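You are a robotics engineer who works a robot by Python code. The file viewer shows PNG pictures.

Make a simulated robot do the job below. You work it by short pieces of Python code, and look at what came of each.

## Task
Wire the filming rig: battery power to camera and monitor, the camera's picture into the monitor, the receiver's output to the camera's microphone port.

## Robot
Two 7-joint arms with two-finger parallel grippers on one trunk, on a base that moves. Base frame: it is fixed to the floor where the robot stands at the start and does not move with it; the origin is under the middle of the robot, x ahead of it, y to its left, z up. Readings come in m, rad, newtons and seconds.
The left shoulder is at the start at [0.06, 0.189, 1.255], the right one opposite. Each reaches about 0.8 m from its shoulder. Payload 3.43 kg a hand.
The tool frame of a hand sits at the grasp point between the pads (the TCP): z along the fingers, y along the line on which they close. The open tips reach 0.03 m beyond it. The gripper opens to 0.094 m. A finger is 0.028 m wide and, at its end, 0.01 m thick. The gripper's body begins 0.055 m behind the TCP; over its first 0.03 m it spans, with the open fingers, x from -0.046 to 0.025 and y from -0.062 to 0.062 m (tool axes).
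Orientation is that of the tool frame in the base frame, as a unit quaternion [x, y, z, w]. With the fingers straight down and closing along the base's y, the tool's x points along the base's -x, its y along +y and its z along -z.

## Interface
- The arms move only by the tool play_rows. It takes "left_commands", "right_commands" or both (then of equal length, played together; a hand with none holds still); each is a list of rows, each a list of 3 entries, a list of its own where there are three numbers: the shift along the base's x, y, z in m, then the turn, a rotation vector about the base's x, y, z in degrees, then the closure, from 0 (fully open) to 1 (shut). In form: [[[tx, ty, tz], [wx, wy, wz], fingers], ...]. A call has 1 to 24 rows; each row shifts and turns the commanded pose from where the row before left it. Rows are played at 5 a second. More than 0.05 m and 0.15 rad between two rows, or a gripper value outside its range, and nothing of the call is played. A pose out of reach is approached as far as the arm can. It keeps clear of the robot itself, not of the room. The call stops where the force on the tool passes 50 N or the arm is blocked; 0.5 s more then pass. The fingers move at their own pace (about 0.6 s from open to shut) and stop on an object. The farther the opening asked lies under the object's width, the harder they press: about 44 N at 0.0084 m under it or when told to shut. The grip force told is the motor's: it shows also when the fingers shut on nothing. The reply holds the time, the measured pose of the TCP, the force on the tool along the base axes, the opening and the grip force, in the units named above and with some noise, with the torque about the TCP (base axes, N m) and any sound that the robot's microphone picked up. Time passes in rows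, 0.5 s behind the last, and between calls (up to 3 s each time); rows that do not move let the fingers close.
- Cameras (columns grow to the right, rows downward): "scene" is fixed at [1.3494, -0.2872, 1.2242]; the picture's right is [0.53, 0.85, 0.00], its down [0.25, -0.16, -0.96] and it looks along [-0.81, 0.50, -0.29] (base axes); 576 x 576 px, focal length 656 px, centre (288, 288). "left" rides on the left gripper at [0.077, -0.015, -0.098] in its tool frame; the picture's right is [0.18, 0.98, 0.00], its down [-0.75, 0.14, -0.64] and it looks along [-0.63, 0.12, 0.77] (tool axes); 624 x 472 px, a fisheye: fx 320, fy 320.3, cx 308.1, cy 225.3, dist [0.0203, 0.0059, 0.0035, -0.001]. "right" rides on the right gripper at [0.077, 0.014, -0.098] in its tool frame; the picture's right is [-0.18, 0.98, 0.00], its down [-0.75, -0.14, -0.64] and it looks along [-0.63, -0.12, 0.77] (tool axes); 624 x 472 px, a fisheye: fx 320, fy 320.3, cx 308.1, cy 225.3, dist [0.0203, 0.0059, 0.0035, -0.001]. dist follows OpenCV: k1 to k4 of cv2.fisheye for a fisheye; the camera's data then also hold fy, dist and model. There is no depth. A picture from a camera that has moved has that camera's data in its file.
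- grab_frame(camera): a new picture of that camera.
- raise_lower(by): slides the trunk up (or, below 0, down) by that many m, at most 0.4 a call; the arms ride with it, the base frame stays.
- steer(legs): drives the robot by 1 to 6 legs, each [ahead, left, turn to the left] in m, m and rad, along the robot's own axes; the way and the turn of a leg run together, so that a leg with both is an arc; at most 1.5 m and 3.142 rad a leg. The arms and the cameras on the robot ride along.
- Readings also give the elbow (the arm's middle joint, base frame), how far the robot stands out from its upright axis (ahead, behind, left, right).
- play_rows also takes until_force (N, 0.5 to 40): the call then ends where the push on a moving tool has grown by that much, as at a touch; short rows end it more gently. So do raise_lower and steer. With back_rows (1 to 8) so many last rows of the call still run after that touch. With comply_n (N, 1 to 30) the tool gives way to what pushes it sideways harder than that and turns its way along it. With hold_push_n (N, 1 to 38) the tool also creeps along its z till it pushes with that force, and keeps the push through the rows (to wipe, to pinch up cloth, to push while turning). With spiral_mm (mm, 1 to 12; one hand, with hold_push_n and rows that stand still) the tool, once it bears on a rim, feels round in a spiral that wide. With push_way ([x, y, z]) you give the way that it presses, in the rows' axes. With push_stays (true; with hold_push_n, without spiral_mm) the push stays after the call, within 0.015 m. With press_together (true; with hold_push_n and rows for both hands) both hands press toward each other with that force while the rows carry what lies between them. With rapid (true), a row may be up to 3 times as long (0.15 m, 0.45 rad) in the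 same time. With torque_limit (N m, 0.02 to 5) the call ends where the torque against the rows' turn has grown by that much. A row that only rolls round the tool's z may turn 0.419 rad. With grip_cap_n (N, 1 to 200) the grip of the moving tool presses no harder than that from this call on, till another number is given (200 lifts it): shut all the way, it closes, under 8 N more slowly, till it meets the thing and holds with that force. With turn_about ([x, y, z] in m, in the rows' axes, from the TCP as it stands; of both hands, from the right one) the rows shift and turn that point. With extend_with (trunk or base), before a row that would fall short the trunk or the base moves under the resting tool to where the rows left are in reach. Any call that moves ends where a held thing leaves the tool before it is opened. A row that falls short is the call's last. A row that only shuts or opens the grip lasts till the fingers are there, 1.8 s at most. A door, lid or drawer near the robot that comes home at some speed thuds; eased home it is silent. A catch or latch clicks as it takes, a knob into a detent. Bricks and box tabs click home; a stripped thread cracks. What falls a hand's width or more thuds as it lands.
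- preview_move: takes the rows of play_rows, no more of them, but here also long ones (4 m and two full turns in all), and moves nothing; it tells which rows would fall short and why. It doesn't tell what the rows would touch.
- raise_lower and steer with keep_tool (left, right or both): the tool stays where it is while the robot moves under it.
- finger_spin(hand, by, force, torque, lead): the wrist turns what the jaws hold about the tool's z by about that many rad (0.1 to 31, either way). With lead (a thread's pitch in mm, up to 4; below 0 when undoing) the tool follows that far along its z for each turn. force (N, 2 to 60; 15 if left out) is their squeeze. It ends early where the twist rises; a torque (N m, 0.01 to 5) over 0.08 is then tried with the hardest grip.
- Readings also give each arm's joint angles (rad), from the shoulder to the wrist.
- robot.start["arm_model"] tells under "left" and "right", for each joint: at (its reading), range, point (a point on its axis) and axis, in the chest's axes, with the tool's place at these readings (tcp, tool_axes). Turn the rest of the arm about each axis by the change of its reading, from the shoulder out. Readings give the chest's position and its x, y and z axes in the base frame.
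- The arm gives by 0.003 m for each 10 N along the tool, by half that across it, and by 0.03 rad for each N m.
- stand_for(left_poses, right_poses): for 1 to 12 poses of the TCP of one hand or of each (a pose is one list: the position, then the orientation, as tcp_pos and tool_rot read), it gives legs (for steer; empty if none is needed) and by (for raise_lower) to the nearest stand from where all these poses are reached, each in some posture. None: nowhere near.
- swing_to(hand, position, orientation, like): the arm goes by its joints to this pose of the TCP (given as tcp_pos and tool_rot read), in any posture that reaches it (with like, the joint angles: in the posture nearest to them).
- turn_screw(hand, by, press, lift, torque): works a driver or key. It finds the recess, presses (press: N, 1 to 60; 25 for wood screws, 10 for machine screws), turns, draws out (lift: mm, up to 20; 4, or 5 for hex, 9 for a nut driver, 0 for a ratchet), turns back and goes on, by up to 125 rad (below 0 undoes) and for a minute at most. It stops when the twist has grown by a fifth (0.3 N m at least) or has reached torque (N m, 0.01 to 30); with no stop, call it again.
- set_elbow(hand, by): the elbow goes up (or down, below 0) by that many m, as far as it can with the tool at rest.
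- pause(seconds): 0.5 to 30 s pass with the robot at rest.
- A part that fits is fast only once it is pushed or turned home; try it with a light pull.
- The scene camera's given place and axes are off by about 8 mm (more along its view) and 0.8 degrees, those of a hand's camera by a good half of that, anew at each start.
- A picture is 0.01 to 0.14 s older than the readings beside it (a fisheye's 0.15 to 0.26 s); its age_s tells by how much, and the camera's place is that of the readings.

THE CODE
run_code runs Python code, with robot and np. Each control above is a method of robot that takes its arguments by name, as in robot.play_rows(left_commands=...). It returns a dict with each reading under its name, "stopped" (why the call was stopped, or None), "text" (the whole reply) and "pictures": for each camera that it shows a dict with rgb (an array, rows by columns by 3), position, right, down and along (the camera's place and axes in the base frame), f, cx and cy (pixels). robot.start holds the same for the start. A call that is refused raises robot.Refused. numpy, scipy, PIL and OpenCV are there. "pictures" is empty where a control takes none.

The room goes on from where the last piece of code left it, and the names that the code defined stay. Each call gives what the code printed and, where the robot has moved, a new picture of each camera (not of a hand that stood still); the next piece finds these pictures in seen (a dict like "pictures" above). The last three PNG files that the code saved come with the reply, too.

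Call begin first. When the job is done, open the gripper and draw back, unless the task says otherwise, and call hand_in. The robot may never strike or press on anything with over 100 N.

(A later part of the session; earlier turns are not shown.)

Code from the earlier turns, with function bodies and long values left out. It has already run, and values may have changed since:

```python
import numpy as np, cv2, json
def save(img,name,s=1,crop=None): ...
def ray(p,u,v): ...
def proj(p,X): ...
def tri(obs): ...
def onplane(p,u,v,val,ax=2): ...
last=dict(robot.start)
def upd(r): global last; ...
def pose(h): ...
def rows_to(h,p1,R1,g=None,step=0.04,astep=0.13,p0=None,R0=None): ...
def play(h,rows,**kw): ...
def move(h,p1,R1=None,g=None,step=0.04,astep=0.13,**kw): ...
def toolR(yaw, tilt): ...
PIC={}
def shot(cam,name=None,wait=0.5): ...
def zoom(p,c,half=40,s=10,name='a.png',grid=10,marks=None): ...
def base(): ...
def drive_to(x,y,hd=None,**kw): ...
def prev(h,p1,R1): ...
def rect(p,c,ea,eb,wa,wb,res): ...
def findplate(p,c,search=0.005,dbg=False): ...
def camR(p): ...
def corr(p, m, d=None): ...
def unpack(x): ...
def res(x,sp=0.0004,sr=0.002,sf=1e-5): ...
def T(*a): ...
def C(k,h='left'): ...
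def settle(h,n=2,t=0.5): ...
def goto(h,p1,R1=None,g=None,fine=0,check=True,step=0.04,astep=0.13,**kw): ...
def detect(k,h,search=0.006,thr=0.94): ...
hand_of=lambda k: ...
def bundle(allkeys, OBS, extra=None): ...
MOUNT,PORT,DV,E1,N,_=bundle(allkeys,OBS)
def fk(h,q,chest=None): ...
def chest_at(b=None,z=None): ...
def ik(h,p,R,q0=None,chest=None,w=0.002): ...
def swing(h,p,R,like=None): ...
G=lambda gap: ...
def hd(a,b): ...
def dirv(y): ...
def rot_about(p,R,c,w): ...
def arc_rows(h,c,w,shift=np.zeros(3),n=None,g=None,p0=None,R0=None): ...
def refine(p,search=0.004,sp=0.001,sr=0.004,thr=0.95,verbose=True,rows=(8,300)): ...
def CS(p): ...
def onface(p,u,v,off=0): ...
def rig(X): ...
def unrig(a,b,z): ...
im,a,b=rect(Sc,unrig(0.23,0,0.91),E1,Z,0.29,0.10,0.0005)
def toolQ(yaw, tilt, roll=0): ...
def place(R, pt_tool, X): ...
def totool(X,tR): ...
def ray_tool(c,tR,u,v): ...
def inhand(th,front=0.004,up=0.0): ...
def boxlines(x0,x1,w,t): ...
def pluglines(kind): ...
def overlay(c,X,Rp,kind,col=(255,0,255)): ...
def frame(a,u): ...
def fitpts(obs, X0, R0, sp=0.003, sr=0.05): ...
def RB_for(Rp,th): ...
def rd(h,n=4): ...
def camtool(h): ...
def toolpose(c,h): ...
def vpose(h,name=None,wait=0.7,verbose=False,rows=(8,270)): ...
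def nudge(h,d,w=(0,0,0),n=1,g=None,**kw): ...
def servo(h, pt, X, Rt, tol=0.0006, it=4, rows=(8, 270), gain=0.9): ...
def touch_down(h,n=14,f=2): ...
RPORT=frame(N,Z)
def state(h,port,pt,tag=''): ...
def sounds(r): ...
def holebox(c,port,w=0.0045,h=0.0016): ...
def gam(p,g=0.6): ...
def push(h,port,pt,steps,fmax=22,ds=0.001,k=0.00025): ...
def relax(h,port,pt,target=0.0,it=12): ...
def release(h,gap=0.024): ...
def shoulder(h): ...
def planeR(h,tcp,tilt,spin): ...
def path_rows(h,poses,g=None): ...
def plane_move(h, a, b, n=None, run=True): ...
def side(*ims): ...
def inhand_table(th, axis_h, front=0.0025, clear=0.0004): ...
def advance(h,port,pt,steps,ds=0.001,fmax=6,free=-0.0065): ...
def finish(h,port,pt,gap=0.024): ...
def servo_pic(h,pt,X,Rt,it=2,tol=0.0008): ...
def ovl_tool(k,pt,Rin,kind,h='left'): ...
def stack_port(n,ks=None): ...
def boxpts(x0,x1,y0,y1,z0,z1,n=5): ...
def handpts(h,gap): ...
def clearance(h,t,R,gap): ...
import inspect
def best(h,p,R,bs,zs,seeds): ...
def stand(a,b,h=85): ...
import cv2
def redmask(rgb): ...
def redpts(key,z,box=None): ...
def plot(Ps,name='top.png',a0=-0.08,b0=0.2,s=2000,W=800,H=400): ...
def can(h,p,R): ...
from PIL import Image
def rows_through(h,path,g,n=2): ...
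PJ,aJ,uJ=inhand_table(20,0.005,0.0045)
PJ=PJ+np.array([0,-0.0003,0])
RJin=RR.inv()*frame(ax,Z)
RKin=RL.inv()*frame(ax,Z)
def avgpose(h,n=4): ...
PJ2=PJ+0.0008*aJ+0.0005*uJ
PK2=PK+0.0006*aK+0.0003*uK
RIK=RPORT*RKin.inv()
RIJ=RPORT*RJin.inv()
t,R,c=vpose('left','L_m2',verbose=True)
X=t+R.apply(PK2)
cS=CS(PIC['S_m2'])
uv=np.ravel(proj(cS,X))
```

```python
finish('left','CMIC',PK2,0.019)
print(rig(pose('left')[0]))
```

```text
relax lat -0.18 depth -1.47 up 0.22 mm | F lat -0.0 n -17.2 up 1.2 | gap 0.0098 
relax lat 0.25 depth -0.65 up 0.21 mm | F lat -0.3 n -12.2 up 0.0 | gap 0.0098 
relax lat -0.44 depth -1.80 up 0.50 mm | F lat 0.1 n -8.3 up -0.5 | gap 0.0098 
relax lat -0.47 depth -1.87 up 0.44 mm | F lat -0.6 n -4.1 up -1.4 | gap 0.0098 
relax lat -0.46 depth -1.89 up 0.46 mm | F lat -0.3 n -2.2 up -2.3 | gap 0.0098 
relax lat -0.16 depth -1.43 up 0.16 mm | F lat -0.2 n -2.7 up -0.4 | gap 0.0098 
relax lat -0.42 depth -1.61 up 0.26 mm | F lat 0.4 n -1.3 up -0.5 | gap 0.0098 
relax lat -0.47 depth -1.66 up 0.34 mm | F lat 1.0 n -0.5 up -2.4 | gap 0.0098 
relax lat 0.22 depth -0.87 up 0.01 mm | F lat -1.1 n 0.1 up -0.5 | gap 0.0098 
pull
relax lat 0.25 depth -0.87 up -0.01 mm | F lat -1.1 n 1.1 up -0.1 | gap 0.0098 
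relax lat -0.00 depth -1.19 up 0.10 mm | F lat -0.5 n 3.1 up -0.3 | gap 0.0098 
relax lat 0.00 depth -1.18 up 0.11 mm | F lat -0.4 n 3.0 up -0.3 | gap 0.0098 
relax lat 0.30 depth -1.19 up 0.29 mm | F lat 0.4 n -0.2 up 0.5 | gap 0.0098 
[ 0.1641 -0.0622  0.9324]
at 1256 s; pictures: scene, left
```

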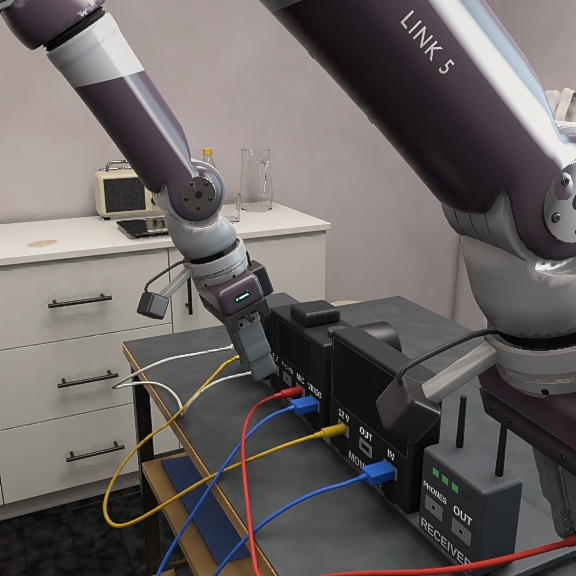

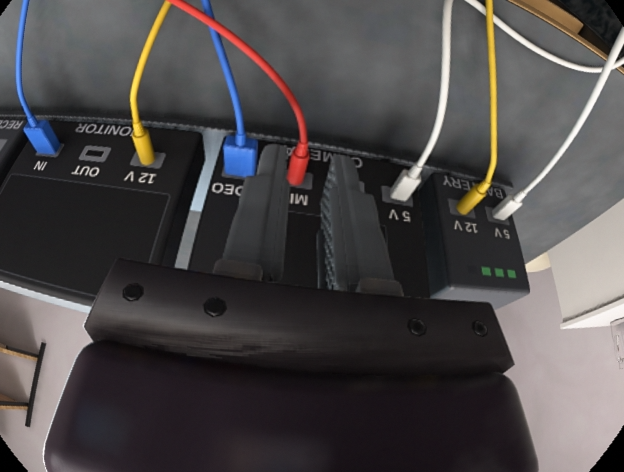

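```python
goto('left',unrig(0.16,-0.08,1.02),toolQ(85,18))
goto('right',place(RIJ,PJ2,unrig(0.475,-0.055,0.94)),RIJ,step=0.015)
goto('right',place(RIJ,PJ2,PORT['ROUT']-0.032*N),RIJ,step=0.015)
servo('right',PJ2,PORT['ROUT']-0.022*N,RIJ)
t,R,c=vpose('right','R_o2',verbose=True)
X=t+R.apply(PJ2); print(rig(X),last['right_joint angles'],last['right_finger_gap'])
shot('scene','S_o2'); cS=CS(PIC['S_o2']); uv=np.ravel(proj(cS,X))
zoom(PIC['S_o2'],tuple(uv.round().astype(int)),half=35,s=12,name='b.png',marks=overlay(cS,X,R*RJin,'jack')+overlay(cS,PORT['ROUT'],RPORT,'jack',col=(0,255,0))[1:2])
zoom(PIC['R_o2'],(310,200),half=55,s=8,name='a.png',marks=overlay(c,X,R*RJin,'jack'))
```

```text
left at [0.7141 0.0283 1.0197] err mm [-0.1 -0.8 -0.3] deg [-0.17 -0.11  0.06] F [0.48, -0.03, 0.0] gap 0.0195
right at [1.0291 0.001  0.9665] err mm [1.7 2.1 1.3] deg [ 0.1   0.17 -0.19] F [-0.07, -0.16, 0.08] gap 0.0096
right at [1.0216 0.0231 0.891 ] err mm [-0.3  0.6 -2. ] deg [-0.08 -0.33 -0.12] F [-0.03, 0.1, 0.06] gap 0.0096
 servo err mm [ 0.14 10.51  1.91] deg [0.25 0.36 0.16] vis
 servo err mm [-0.62  1.85 -0.94] deg [ 0.06 -0.06  0.15] vis
 servo err mm [0.32 0.16 0.06] deg [ 0.11 -0.09  0.13] vis
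refine ['MOUT', 'RPH'] d mm [-0.16 -0.24 -0.57] deg [-0.11 -0.    0.02] rms 0.0
[ 0.4671 -0.0222  0.8678] [-0.175, 0.979, 0.07, 1.517, -0.251, 0.234, 0.403] 0.0096
at 1268 s; pictures: scene, right, left, b.png, a.png
```

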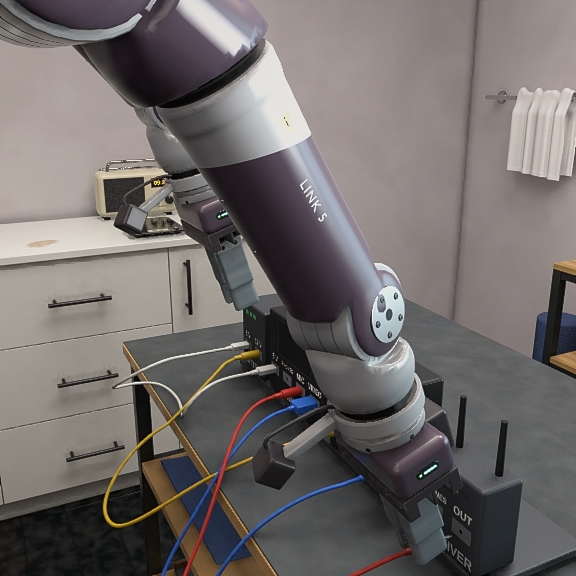

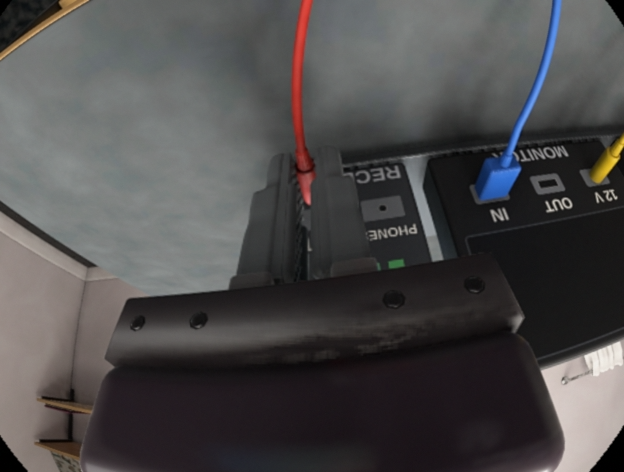

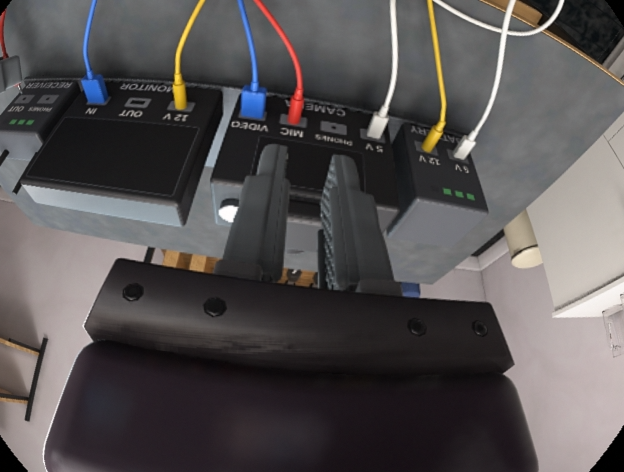

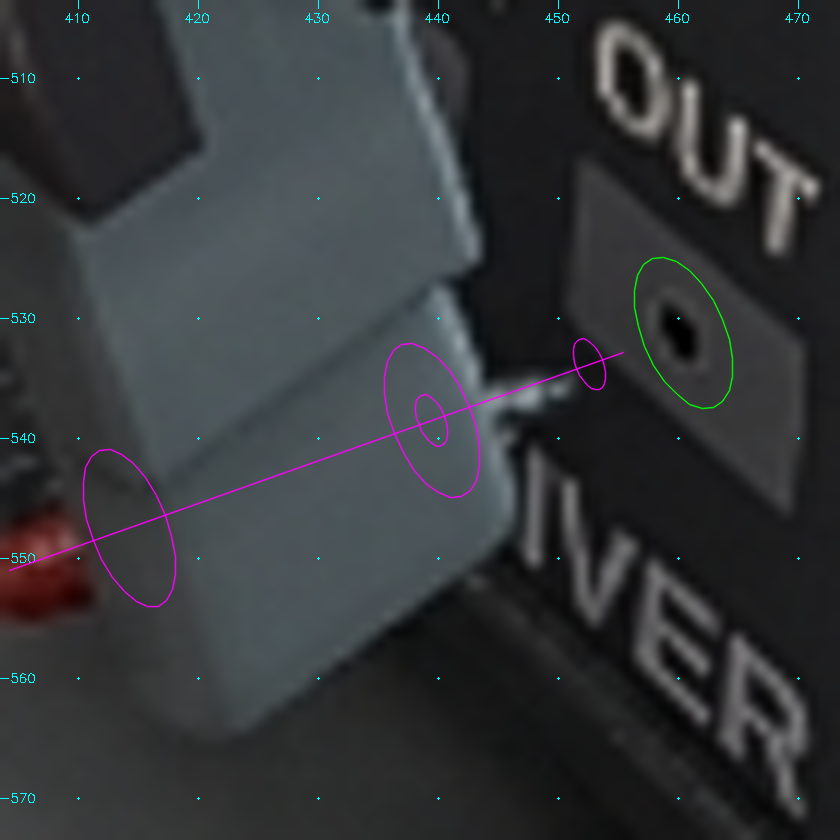

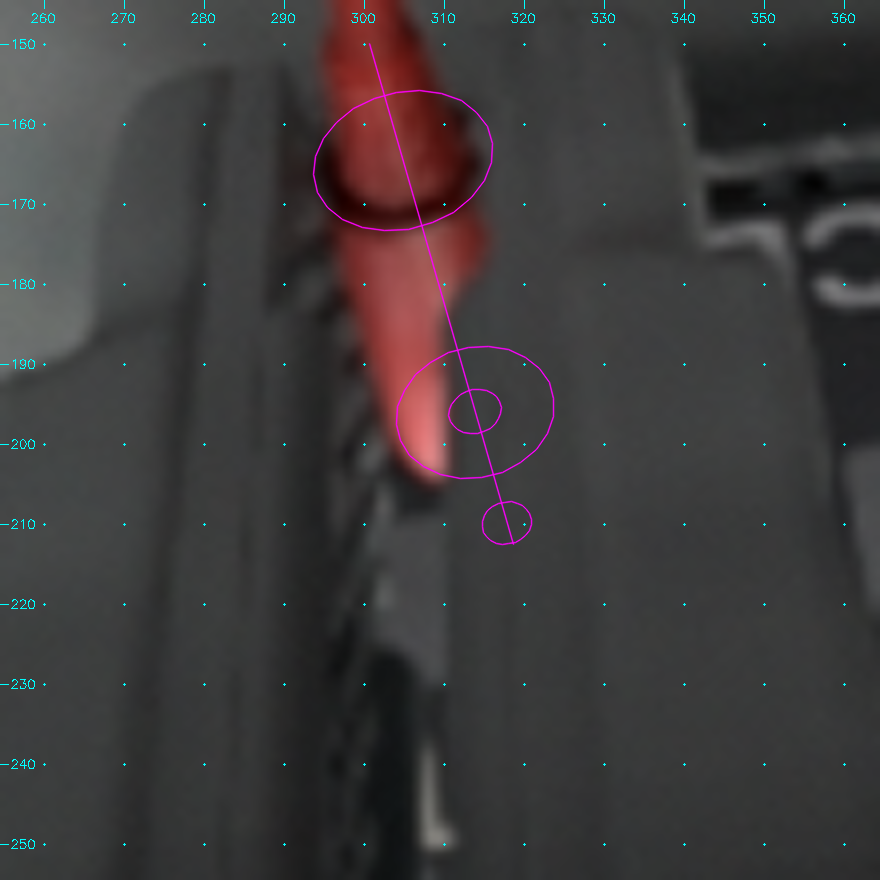

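```python
advance('right','ROUT',PJ2,6,fmax=3,free=-0.015)
t,R,c=vpose('right','R_o3'); X=t+R.apply(PJ2); print(rig(X))
ims=[]
for i in range(4):
    shot('scene','S_o3'); ims.append(PIC['S_o3']['rgb'].astype(float))
av=dict(PIC['S_o3']); av['rgb']=(255*(np.mean(ims,0)/255)**0.6).astype(np.uint8)
zoom(av,(455,534),half=16,s=26,name='b.png',marks=overlay(cS,X,R*RJin,'jack'))
zoom(av,(455,534),half=16,s=26,name='a.png')
```

```text
start lat -0.31 depth -22.21 up -0.08 mm | F lat -0.0 n 0.1 up 0.3 | gap 0.0096 
0 lat 0.43 depth -21.21 up -0.39 mm | F lat 0.2 n 0.1 up -0.3 | gap 0.0096 
1 lat 0.10 depth -19.77 up -0.19 mm | F lat -0.2 n -0.1 up -0.1 | gap 0.0096 
2 lat 0.11 depth -18.70 up 0.62 mm | F lat -0.2 n -0.2 up -0.1 | gap 0.0096 
3 lat -0.05 depth -18.31 up 0.03 mm | F lat 0.2 n 0.1 up -0.2 | gap 0.0096 
4 lat -0.05 depth -18.29 up 0.03 mm | F lat -0.1 n -0.2 up -0.0 | gap 0.0096 
5 lat 0.40 depth -16.54 up -0.25 mm | F lat 0.4 n 0.1 up -0.1 | gap 0.0096 
[ 0.4679 -0.0166  0.8676]
at 1279 s; pictures: scene, right, b.png, a.png
```

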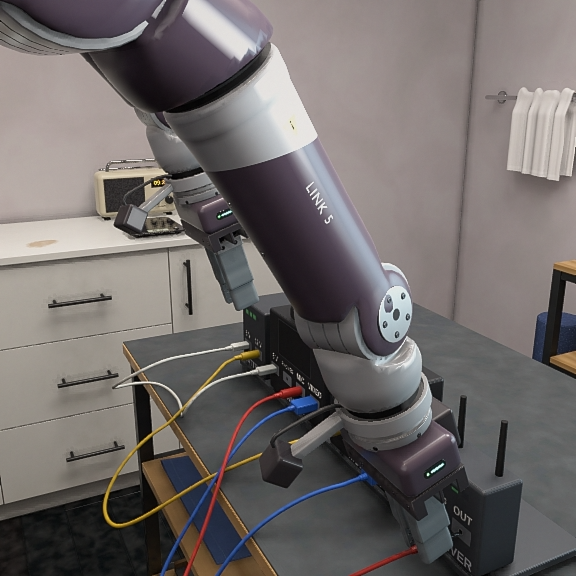

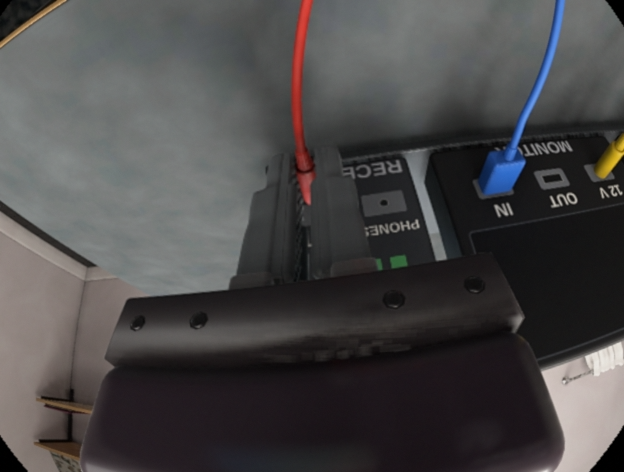

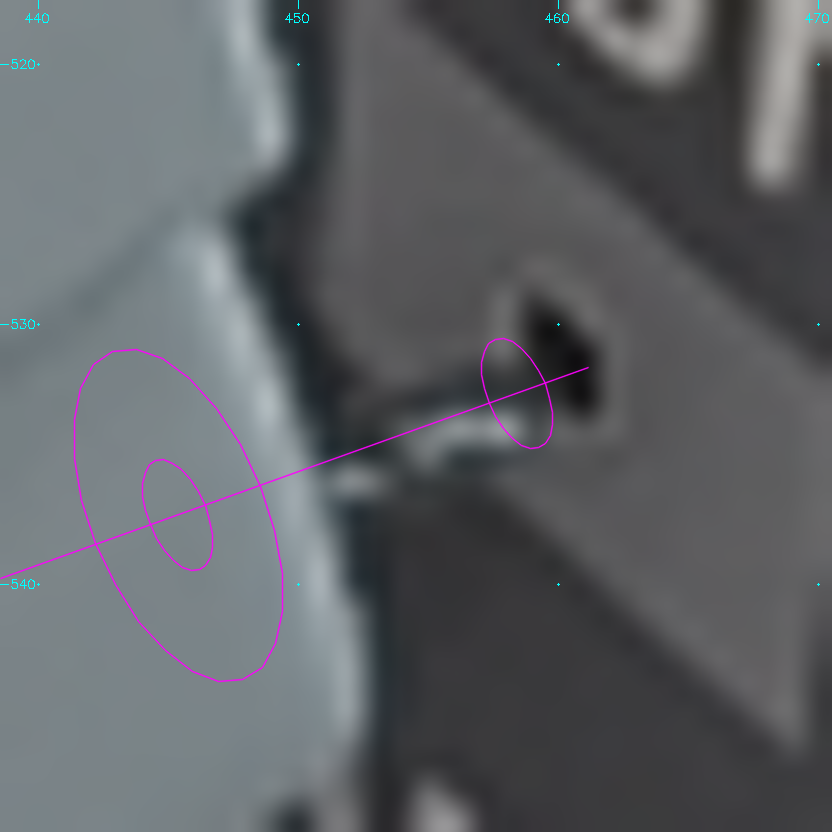

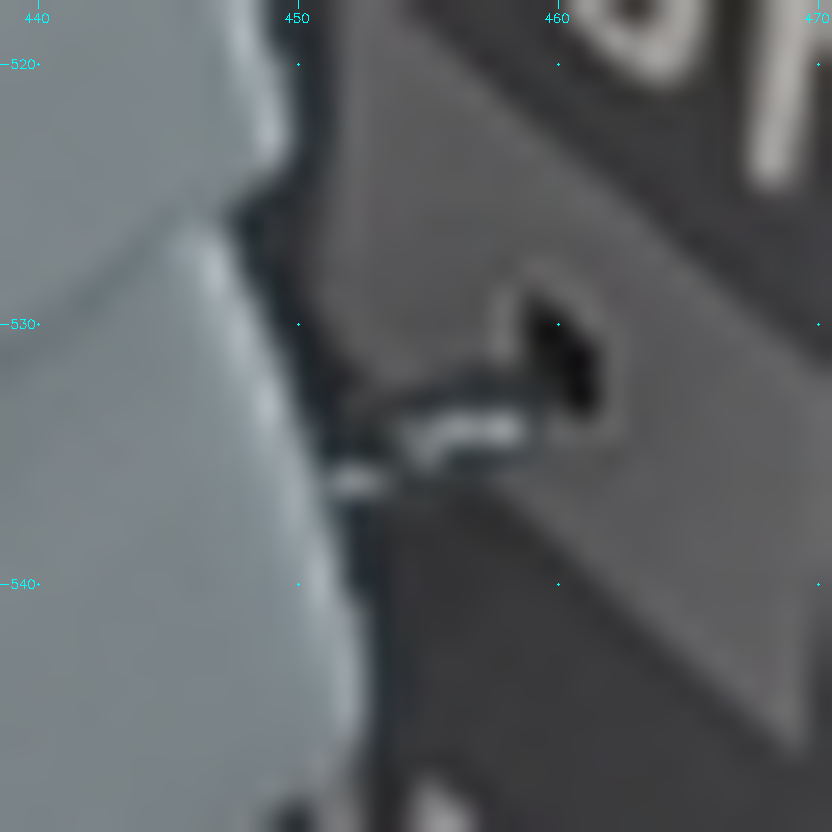

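```python
PJ3=PJ+0.0008*aJ
advance('right','ROUT',PJ3,10,fmax=4.5,free=-0.0145)
```

```text
start lat 0.42 depth -16.59 up -0.72 mm | F lat -0.1 n -0.2 up 0.1 | gap 0.0096 
0 lat -1.20 depth -14.21 up -0.28 mm | F lat -0.2 n -0.1 up -0.1 | gap 0.0096 
1 lat -1.07 depth -13.52 up -0.12 mm | F lat -0.1 n -0.3 up -0.0 | gap 0.0096 
2 lat 0.07 depth -13.73 up 0.28 mm | F lat 0.1 n 0.3 up -0.3 | gap 0.0096 
3 lat 0.12 depth -12.47 up -0.08 mm | F lat 0.6 n -0.4 up 0.1 | gap 0.0096 
4 lat 0.19 depth -11.34 up 0.08 mm | F lat -0.3 n -2.5 up -0.2 | gap 0.0096 
5 lat 0.19 depth -11.29 up 0.08 mm | F lat -0.4 n -2.3 up -0.2 | gap 0.0096 
6 lat 0.22 depth -10.42 up 0.04 mm | F lat -0.2 n -4.0 up 1.3 | gap 0.0096 
7 lat 0.25 depth -8.33 up -0.10 mm | F lat -0.0 n -2.1 up 1.3 | gap 0.0096 
8 lat 0.31 depth -8.22 up -0.21 mm | F lat -1.2 n -2.0 up 2.1 | gap 0.0096 
9 lat 0.32 depth -7.65 up -0.09 mm | F lat -0.8 n -3.4 up 2.9 | gap 0.0096
at 1291 s; pictures: scene, right
```

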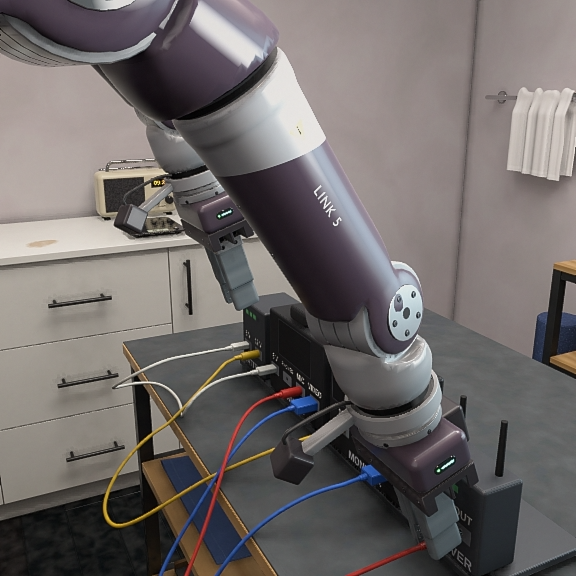

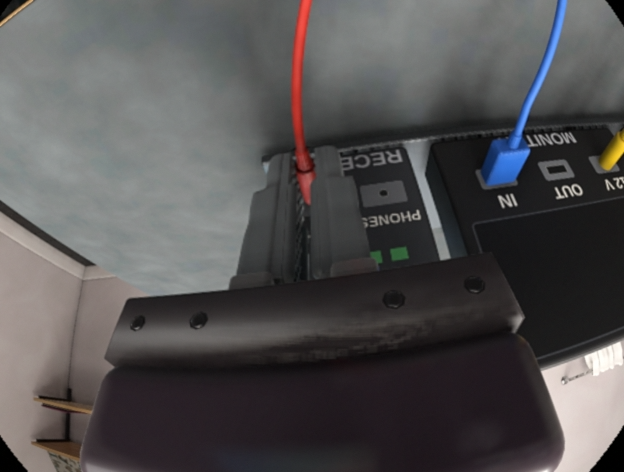

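```python
push('right','ROUT',PJ3,20,fmax=15)
```

```text
start lat 0.32 depth -7.65 up -0.11 mm | F lat -0.8 n -3.7 up 2.5 | gap 0.0096 
0 lat 0.20 depth -7.15 up 0.28 mm | F lat -1.2 n -3.9 up 1.3 | gap 0.0096 
1 lat -0.35 depth -6.29 up -0.42 mm | F lat -0.8 n -5.6 up 2.1 | gap 0.0096 
2 lat -0.41 depth -6.14 up -0.73 mm | F lat -0.4 n -5.9 up 0.8 | gap 0.0096 
3 lat -0.43 depth -5.75 up -0.73 mm | F lat -1.1 n -7.0 up 0.9 | gap 0.0096 
4 lat -0.16 depth -5.48 up -0.39 mm | F lat 0.3 n -8.5 up 1.3 | gap 0.0096 
5 lat -0.26 depth -4.73 up -0.19 mm | F lat -0.1 n -11.0 up 3.1 | gap 0.0096 
6 lat 0.01 depth -4.84 up 0.32 mm | F lat -0.2 n -10.8 up 2.0 | gap 0.0096 
7 lat -0.32 depth -2.18 up -0.40 mm | F lat 0.2 n -8.1 up -0.7 | gap 0.0096 
8 lat -0.30 depth -1.71 up -0.38 mm | F lat -0.5 n -9.0 up -0.4 | gap 0.0096 
9 lat -0.18 depth -1.36 up 0.08 mm | F lat 0.9 n -9.2 up -0.5 | gap 0.0096 
10 lat 0.47 depth -1.27 up 0.34 mm | F lat -0.3 n -9.4 up -0.6 | gap 0.0096 
11 lat 0.43 depth -1.26 up 0.34 mm | F lat 0.9 n -11.5 up -0.1 | gap 0.0096 
12 lat 0.28 depth -0.78 up 0.05 mm | F lat -0.4 n -16.4 up 2.7 | gap 0.0096
at 1306 s; pictures: scene, right
```

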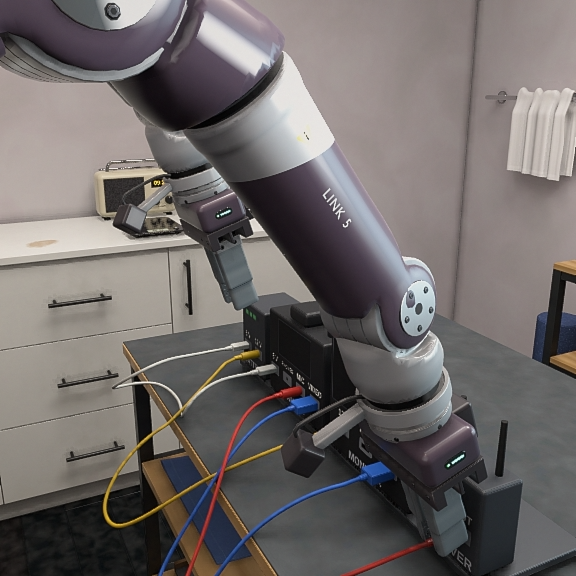

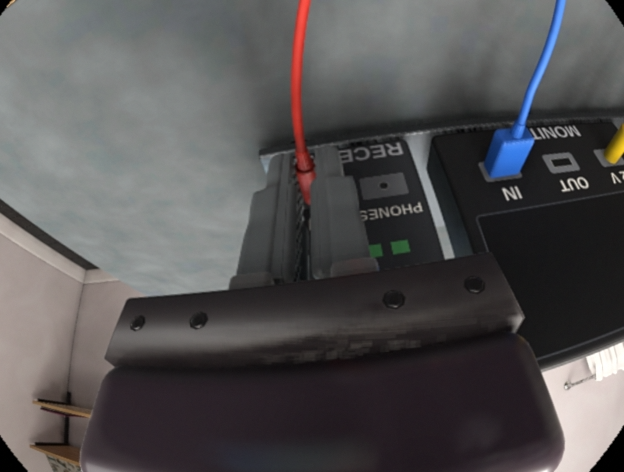

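```python
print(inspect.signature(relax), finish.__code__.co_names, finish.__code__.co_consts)
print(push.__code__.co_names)
print(last['text'][-600:])
```

```text
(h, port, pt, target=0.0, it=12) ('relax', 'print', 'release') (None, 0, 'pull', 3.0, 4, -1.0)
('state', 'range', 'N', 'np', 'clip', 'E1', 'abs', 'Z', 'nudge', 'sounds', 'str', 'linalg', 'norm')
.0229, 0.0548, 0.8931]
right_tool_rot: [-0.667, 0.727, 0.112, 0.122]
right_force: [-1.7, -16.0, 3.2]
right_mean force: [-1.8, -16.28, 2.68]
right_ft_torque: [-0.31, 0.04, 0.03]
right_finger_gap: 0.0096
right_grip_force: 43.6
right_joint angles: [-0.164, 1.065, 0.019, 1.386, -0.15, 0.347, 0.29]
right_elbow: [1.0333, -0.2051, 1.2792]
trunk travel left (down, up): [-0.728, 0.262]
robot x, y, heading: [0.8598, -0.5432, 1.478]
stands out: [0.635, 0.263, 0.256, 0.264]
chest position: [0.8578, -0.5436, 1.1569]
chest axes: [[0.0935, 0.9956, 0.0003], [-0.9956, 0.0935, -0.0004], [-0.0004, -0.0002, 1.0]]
at 1306 s; pictures: none, as the robot has not moved
```

```python
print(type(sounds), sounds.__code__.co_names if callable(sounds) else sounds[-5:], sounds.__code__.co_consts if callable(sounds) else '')
relax('right','ROUT',PJ3,0)
print('pull'); relax('right','ROUT',PJ3,4.0,5)
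print('back'); relax('right','ROUT',PJ3,-1.0,4)
```

```text
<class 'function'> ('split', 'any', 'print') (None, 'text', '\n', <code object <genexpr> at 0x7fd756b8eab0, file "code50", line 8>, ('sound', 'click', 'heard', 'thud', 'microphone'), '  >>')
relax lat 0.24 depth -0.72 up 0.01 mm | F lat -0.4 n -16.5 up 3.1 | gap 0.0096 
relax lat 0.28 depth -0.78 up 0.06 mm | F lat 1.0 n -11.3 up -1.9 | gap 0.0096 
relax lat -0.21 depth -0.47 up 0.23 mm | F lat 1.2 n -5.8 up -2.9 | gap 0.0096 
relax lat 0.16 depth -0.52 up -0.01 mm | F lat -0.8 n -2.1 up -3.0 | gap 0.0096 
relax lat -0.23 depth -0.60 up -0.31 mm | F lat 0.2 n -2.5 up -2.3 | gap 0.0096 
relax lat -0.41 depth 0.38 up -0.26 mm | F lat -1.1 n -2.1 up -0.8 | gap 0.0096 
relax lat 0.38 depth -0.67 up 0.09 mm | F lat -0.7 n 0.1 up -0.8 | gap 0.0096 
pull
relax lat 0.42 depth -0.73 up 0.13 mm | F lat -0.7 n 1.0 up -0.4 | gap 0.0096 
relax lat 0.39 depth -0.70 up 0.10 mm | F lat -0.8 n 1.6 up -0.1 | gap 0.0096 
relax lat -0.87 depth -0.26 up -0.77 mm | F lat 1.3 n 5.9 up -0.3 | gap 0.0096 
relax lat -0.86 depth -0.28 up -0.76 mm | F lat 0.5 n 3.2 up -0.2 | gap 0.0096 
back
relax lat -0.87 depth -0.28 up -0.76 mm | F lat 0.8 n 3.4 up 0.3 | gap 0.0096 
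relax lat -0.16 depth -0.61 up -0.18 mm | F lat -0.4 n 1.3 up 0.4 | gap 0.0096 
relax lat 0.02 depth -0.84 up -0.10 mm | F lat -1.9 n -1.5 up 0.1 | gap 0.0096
at 1320 s; pictures: scene
```

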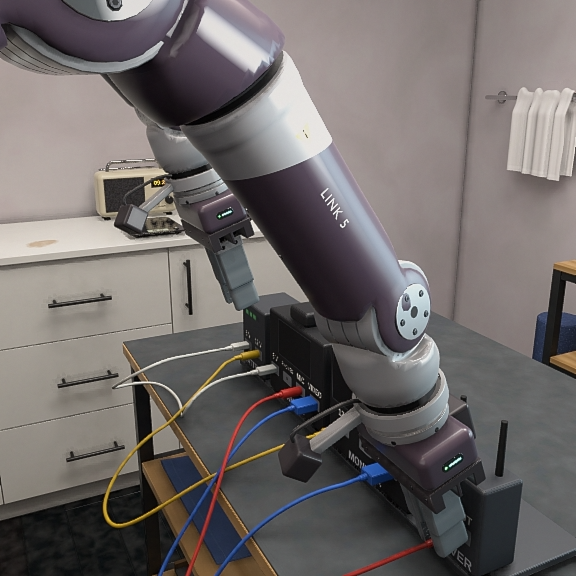

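```python
push('right','ROUT',PJ3,12,fmax=17)
relax('right','ROUT',PJ3,-1.0)
release('right',0.022)
print(rig(pose('right')[0]))
```

```text
start lat 0.02 depth -0.84 up -0.12 mm | F lat -2.0 n -2.0 up -0.3 | gap 0.0096 
0 lat -0.30 depth -0.27 up -0.46 mm | F lat -1.2 n -4.7 up 0.7 | gap 0.0096 
1 lat -0.22 depth -0.38 up 0.17 mm | F lat 0.1 n -7.3 up 1.5 | gap 0.0096 
2 lat -0.11 depth -0.37 up -0.33 mm | F lat 0.9 n -10.4 up 1.9 | gap 0.0096 
3 lat 0.13 depth -0.75 up 0.22 mm | F lat 0.1 n -11.4 up 2.3 | gap 0.0096 
4 lat -0.35 depth 0.25 up -0.82 mm | F lat 1.2 n -12.8 up 0.8 | gap 0.0096 
5 lat -0.47 depth 0.10 up -0.46 mm | F lat 0.8 n -14.6 up -0.8 | gap 0.0096 
6 lat -0.62 depth 0.28 up -0.26 mm | F lat -0.4 n -16.6 up -0.1 | gap 0.0096 
7 lat -0.63 depth 0.29 up -0.27 mm | F lat -2.0 n -17.9 up 0.0 | gap 0.0096 
relax lat -0.22 depth -0.24 up -0.30 mm | F lat -1.8 n -18.0 up 0.2 | gap 0.0096 
relax lat 0.09 depth -0.91 up -0.04 mm | F lat 0.3 n -14.7 up -0.4 | gap 0.0096 
relax lat 0.12 depth -0.82 up 0.07 mm | F lat 0.7 n -9.1 up -1.9 | gap 0.0096 
relax lat -1.38 depth 0.70 up -1.12 mm | F lat -0.5 n -5.4 up -2.2 | gap 0.0096 
relax lat -0.19 depth -0.21 up -0.06 mm | F lat -0.9 n -3.6 up -1.1 | gap 0.0096 
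relax lat -0.20 depth -0.21 up -0.05 mm | F lat -0.0 n -2.4 up -2.1 | gap 0.0096 
relax lat -0.31 depth -0.55 up -0.19 mm | F lat 0.4 n -2.8 up -0.2 | gap 0.0096 
relax lat -0.15 depth -0.48 up -0.24 mm | F lat 1.7 n -1.5 up -0.1 | gap 0.0096 
[ 0.4649 -0.0597  0.9325]
at 1341 s; pictures: scene, right
```

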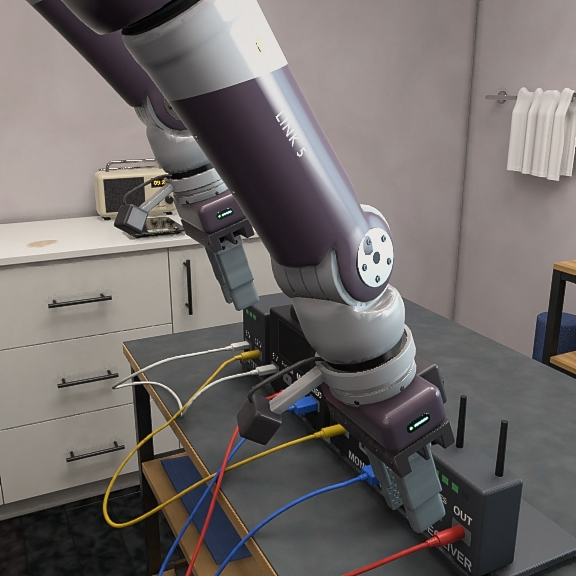

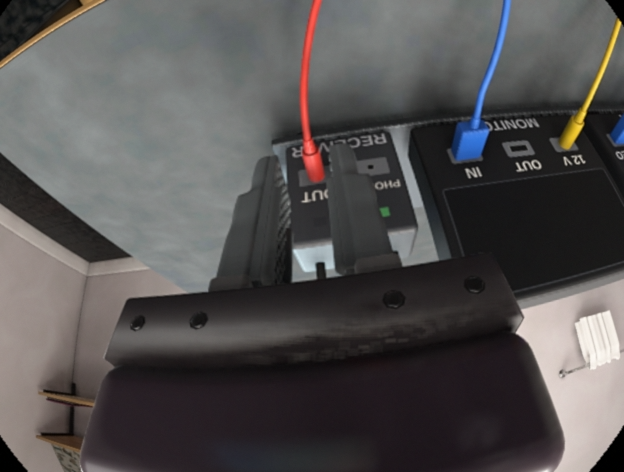

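```python
goto('right',unrig(0.46,-0.08,1.06),toolQ(85,20))
goto('left',unrig(0.10,-0.08,1.06),toolQ(85,20))
r=robot.raise_lower(by=0.10); upd(r)
goto('right',unrig(0.39,0.015,1.05),toolQ(85,10))
goto('left',unrig(0.09,0.015,1.04),toolQ(85,10))
settle('left'); shot('left','L_f1'); shot('right','R_f1'); shot('scene','S_f1')
def crop(key,names,name,pad=28,s=5):
    c=C(key); uv=np.array([np.ravel(proj(c,PORT[n])) for n in names])
    u0,v0=(uv.min(0)-pad).astype(int); u1,v1=(uv.max(0)+pad).astype(int); v0=max(v0-10,0); u0=max(u0,0)
    im=PIC[key]['rgb'][v0:v1,u0:u1]; im=(255*(im/255.)**0.7).astype(np.uint8)
    im=cv2.resize(im,None,fx=s,fy=s,interpolation=cv2.INTER_CUBIC)[::-1,::-1]
    Image.fromarray(im).save(name)
crop('L_f1',['B5','CVID'],'a.png'); crop('R_f1',['M12','ROUT'],'b.png')
im=PIC['S_f1']['rgb'][300:576,200:540]; Image.fromarray(cv2.resize((255*(im/255.)**0.7).astype(np.uint8),None,fx=3.4,fy=3.4,interpolation=cv2.INTER_CUBIC)).save('c.png')
```

```text
right at [1.0124 0.0058 1.0602] err mm [-0.7  2.8  0.2] deg [ 0.14 -0.03 -0.02] F [0.0, -0.17, -0.21] gap 0.0225
left at [0.6543 0.0343 1.0606] err mm [-0.1  0.   0.6] deg [-0.01  0.3   0.03] F [0.09, -0.24, 0.21] gap 0.0195
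Traceback (most recent call last):
  File "code171", line 4, in <module>
    goto('right',unrig(0.39,0.015,1.05),toolQ(85,10))
    ~~~~^^^^^^^^^^^^^^^^^^^^^^^^^^^^^^^^^^^^^^^^^^^^^
  File "code18", line 14, in goto
    raise RuntimeError('preview: '+t)
RuntimeError: preview: right hand would fall short: row 3 (row 3: joint 6 at its end (1 is at the shoulder); short by 0.003 m and 0.0 rad; the last pose is in reach with the trunk moved by 0.05 m; with extend_with the robot looks for a place from which the rows are in reach)
at 1346 s; pictures: scene, right, left
```

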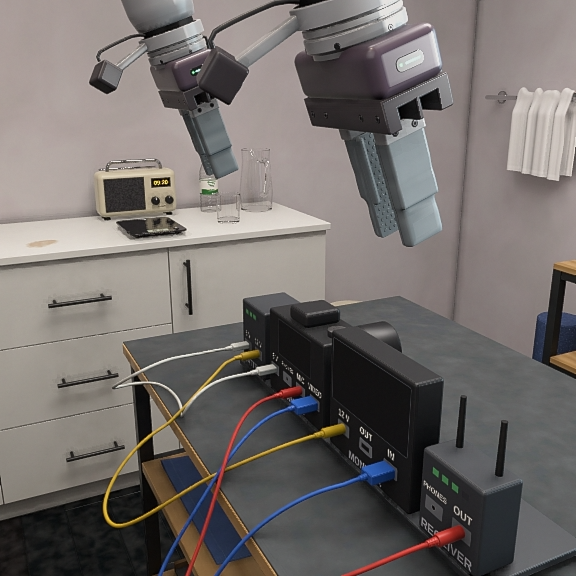

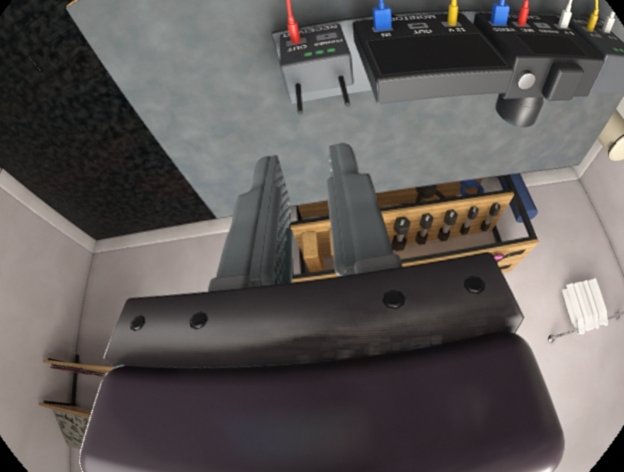

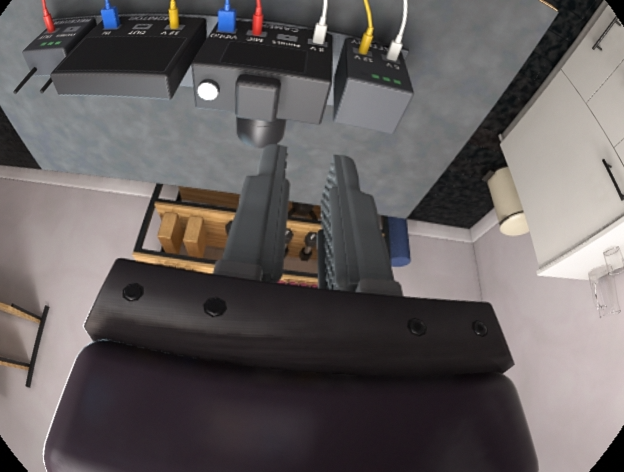

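```python
goto('right',unrig(0.39,0.01,1.035),toolQ(85,14))
goto('left',unrig(0.09,0.01,1.03),toolQ(85,14))
settle('left'); shot('left','L_f1'); shot('right','R_f1'); shot('scene','S_f1')
def crop(key,names,name,pad=28,s=5):
    c=C(key); uv=np.array([np.ravel(proj(c,PORT[n])) for n in names])
    u0,v0=(uv.min(0)-pad).astype(int); u1,v1=(uv.max(0)+pad).astype(int); v0=max(v0-10,0); u0=max(u0,0)
    im=PIC[key]['rgb'][v0:v1,u0:u1]; im=(255*(im/255.)**0.7).astype(np.uint8)
    im=cv2.resize(im,None,fx=s,fy=s,interpolation=cv2.INTER_CUBIC)[::-1,::-1]
    Image.fromarray(im).save(name)
crop('L_f1',['B5','CVID'],'a.png'); crop('R_f1',['M12','ROUT'],'b.png')
im=PIC['S_f1']['rgb'][300:576,200:540]; Image.fromarray(cv2.resize((255*(im/255.)**0.7).astype(np.uint8),None,fx=3.4,fy=3.4,interpolation=cv2.INTER_CUBIC)).save('c.png')
```

```text
right at [0.9512 0.0954 1.0345] err mm [ 0.1 -3.4 -0.5] deg [0.33 0.11 0.03] F [0.09, 0.18, 0.17] gap 0.0225
left at [0.6548 0.128  1.0305] err mm [2.5 3.2 0.5] deg [ 0.29 -0.39  0.05] F [0.4, -0.2, 0.05] gap 0.0195
at 1353 s; pictures: scene, right, left, a.png, b.png, c.png
```

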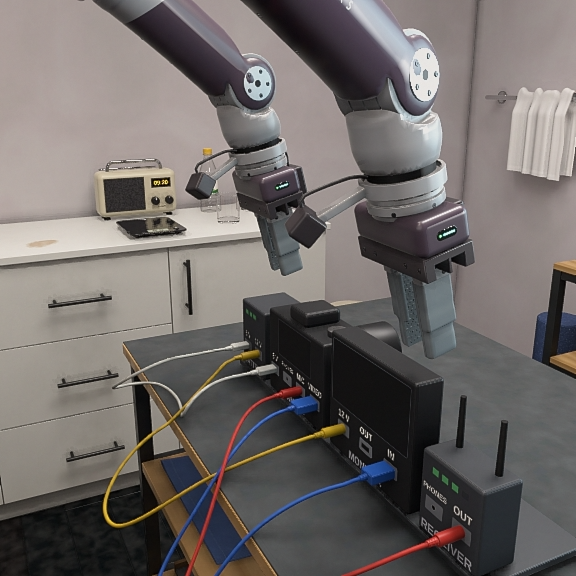

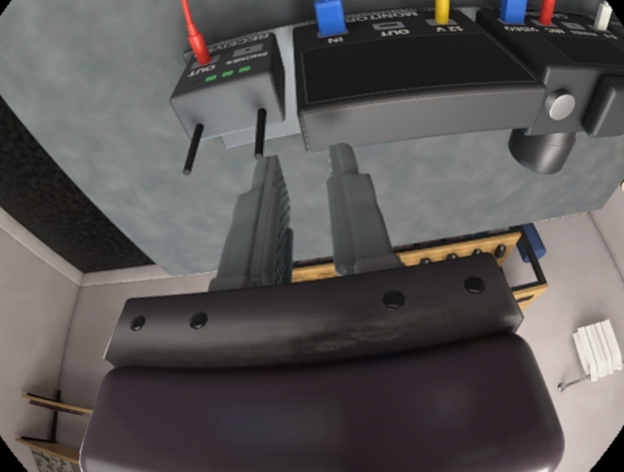

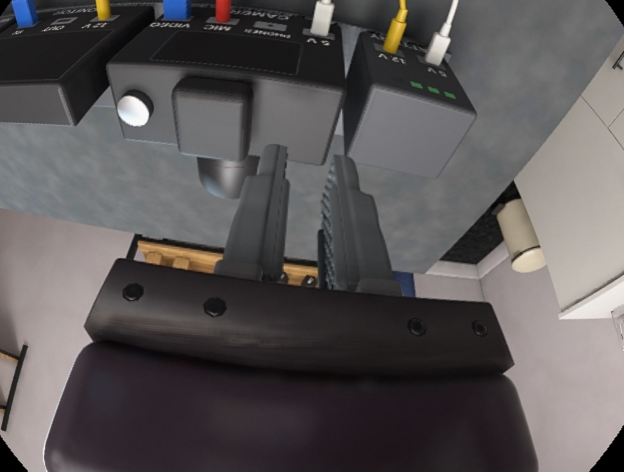

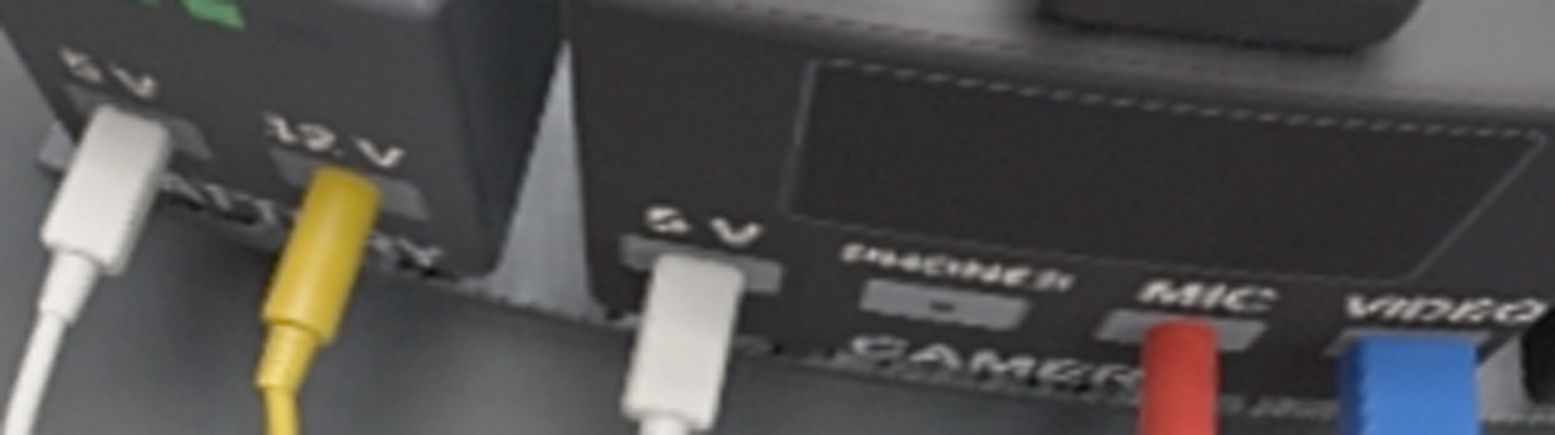

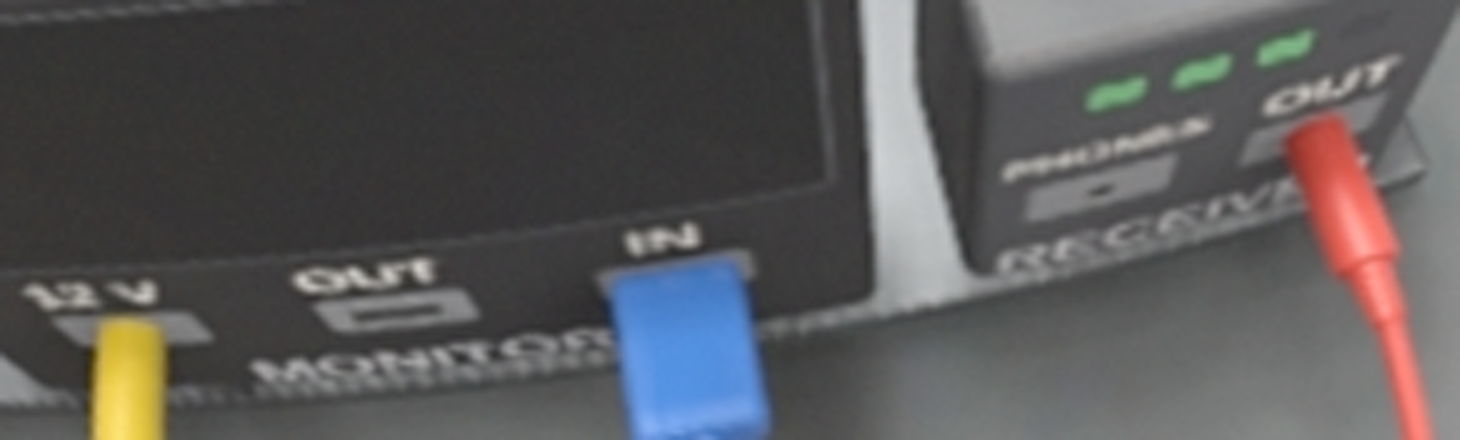

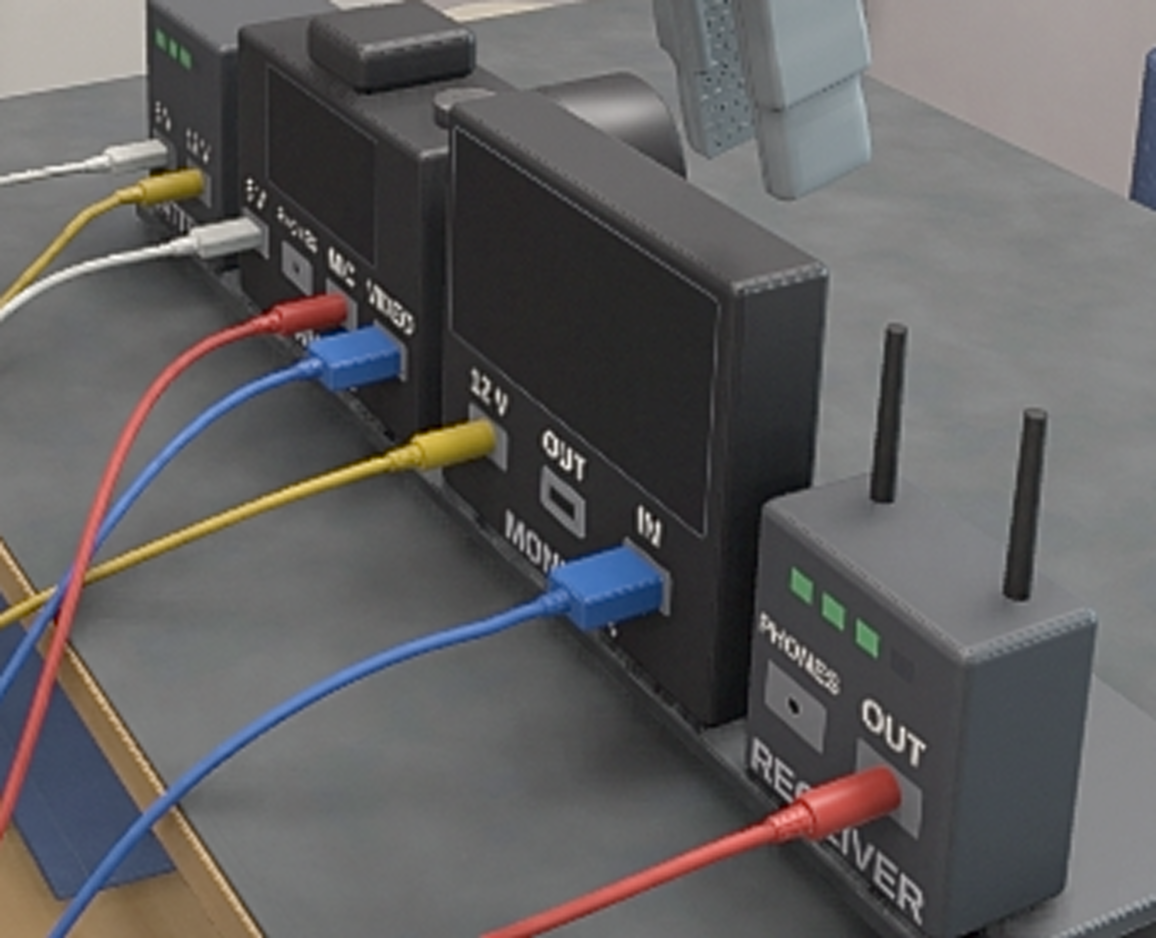

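```python
goto('right',unrig(0.54,-0.10,1.15),toolQ(85,20))
goto('left',unrig(0.14,-0.10,1.15),toolQ(85,20))
goto('right',unrig(0.55,-0.20,1.17),toolQ(85,15),g=0.0)
goto('left',unrig(0.14,-0.20,1.17),toolQ(85,15),g=0.0)
r=robot.steer(legs=[[-0.12,0,0]]); upd(r); print(r['stopped'])
r=robot.pause(seconds=8); upd(r); sounds(r)
print(last['left_finger_gap'],last['right_finger_gap'],rig(pose('left')[0]),rig(pose('right')[0]))
```

```text
right at [ 1.0933 -0.023   1.1525] err mm [2.3 0.8 2.5] deg [-0.02  0.26  0.27] F [0.27, -0.16, 0.17] gap 0.0225
left at [0.6904 0.0064 1.1512] err mm [-2.1 -4.5  1.2] deg [-0.18  0.45  0.14] F [0.09, 0.16, -0.28] gap 0.0195
right at [ 1.0885 -0.1257  1.1689] err mm [-3.8 -1.4 -1.1] deg [-0.13 -0.23 -0.02] F [0.28, -0.15, -0.02] gap 0.0938
left at [ 0.6835 -0.0899  1.1687] err mm [-0.4 -1.1 -1.3] deg [-0.05 -0.32 -0.03] F [-0.37, -0.2, 0.23] gap 0.0935
None
0.0935 0.0938 [ 0.1394 -0.322   1.1688] [ 0.5469 -0.3229  1.1683]
at 1372 s; pictures: scene, right, left
```

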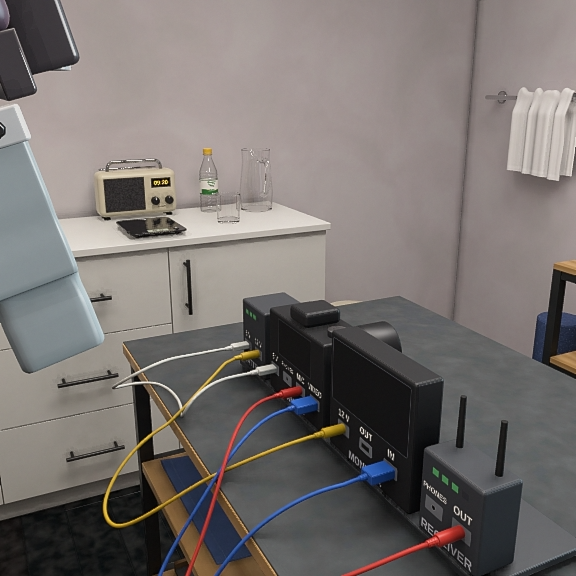

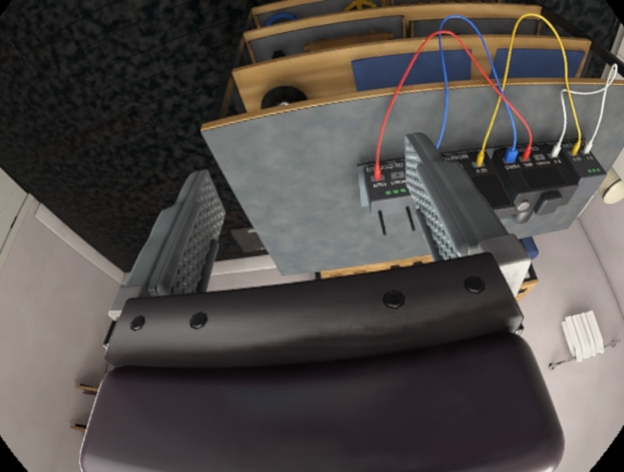

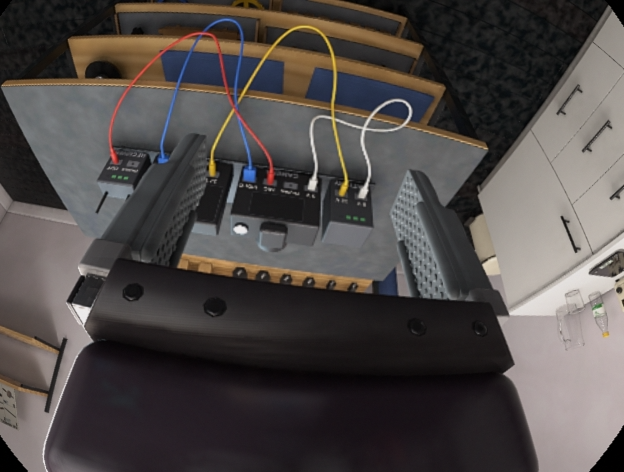

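Request:
hand_in()

```text
Handed in.
```

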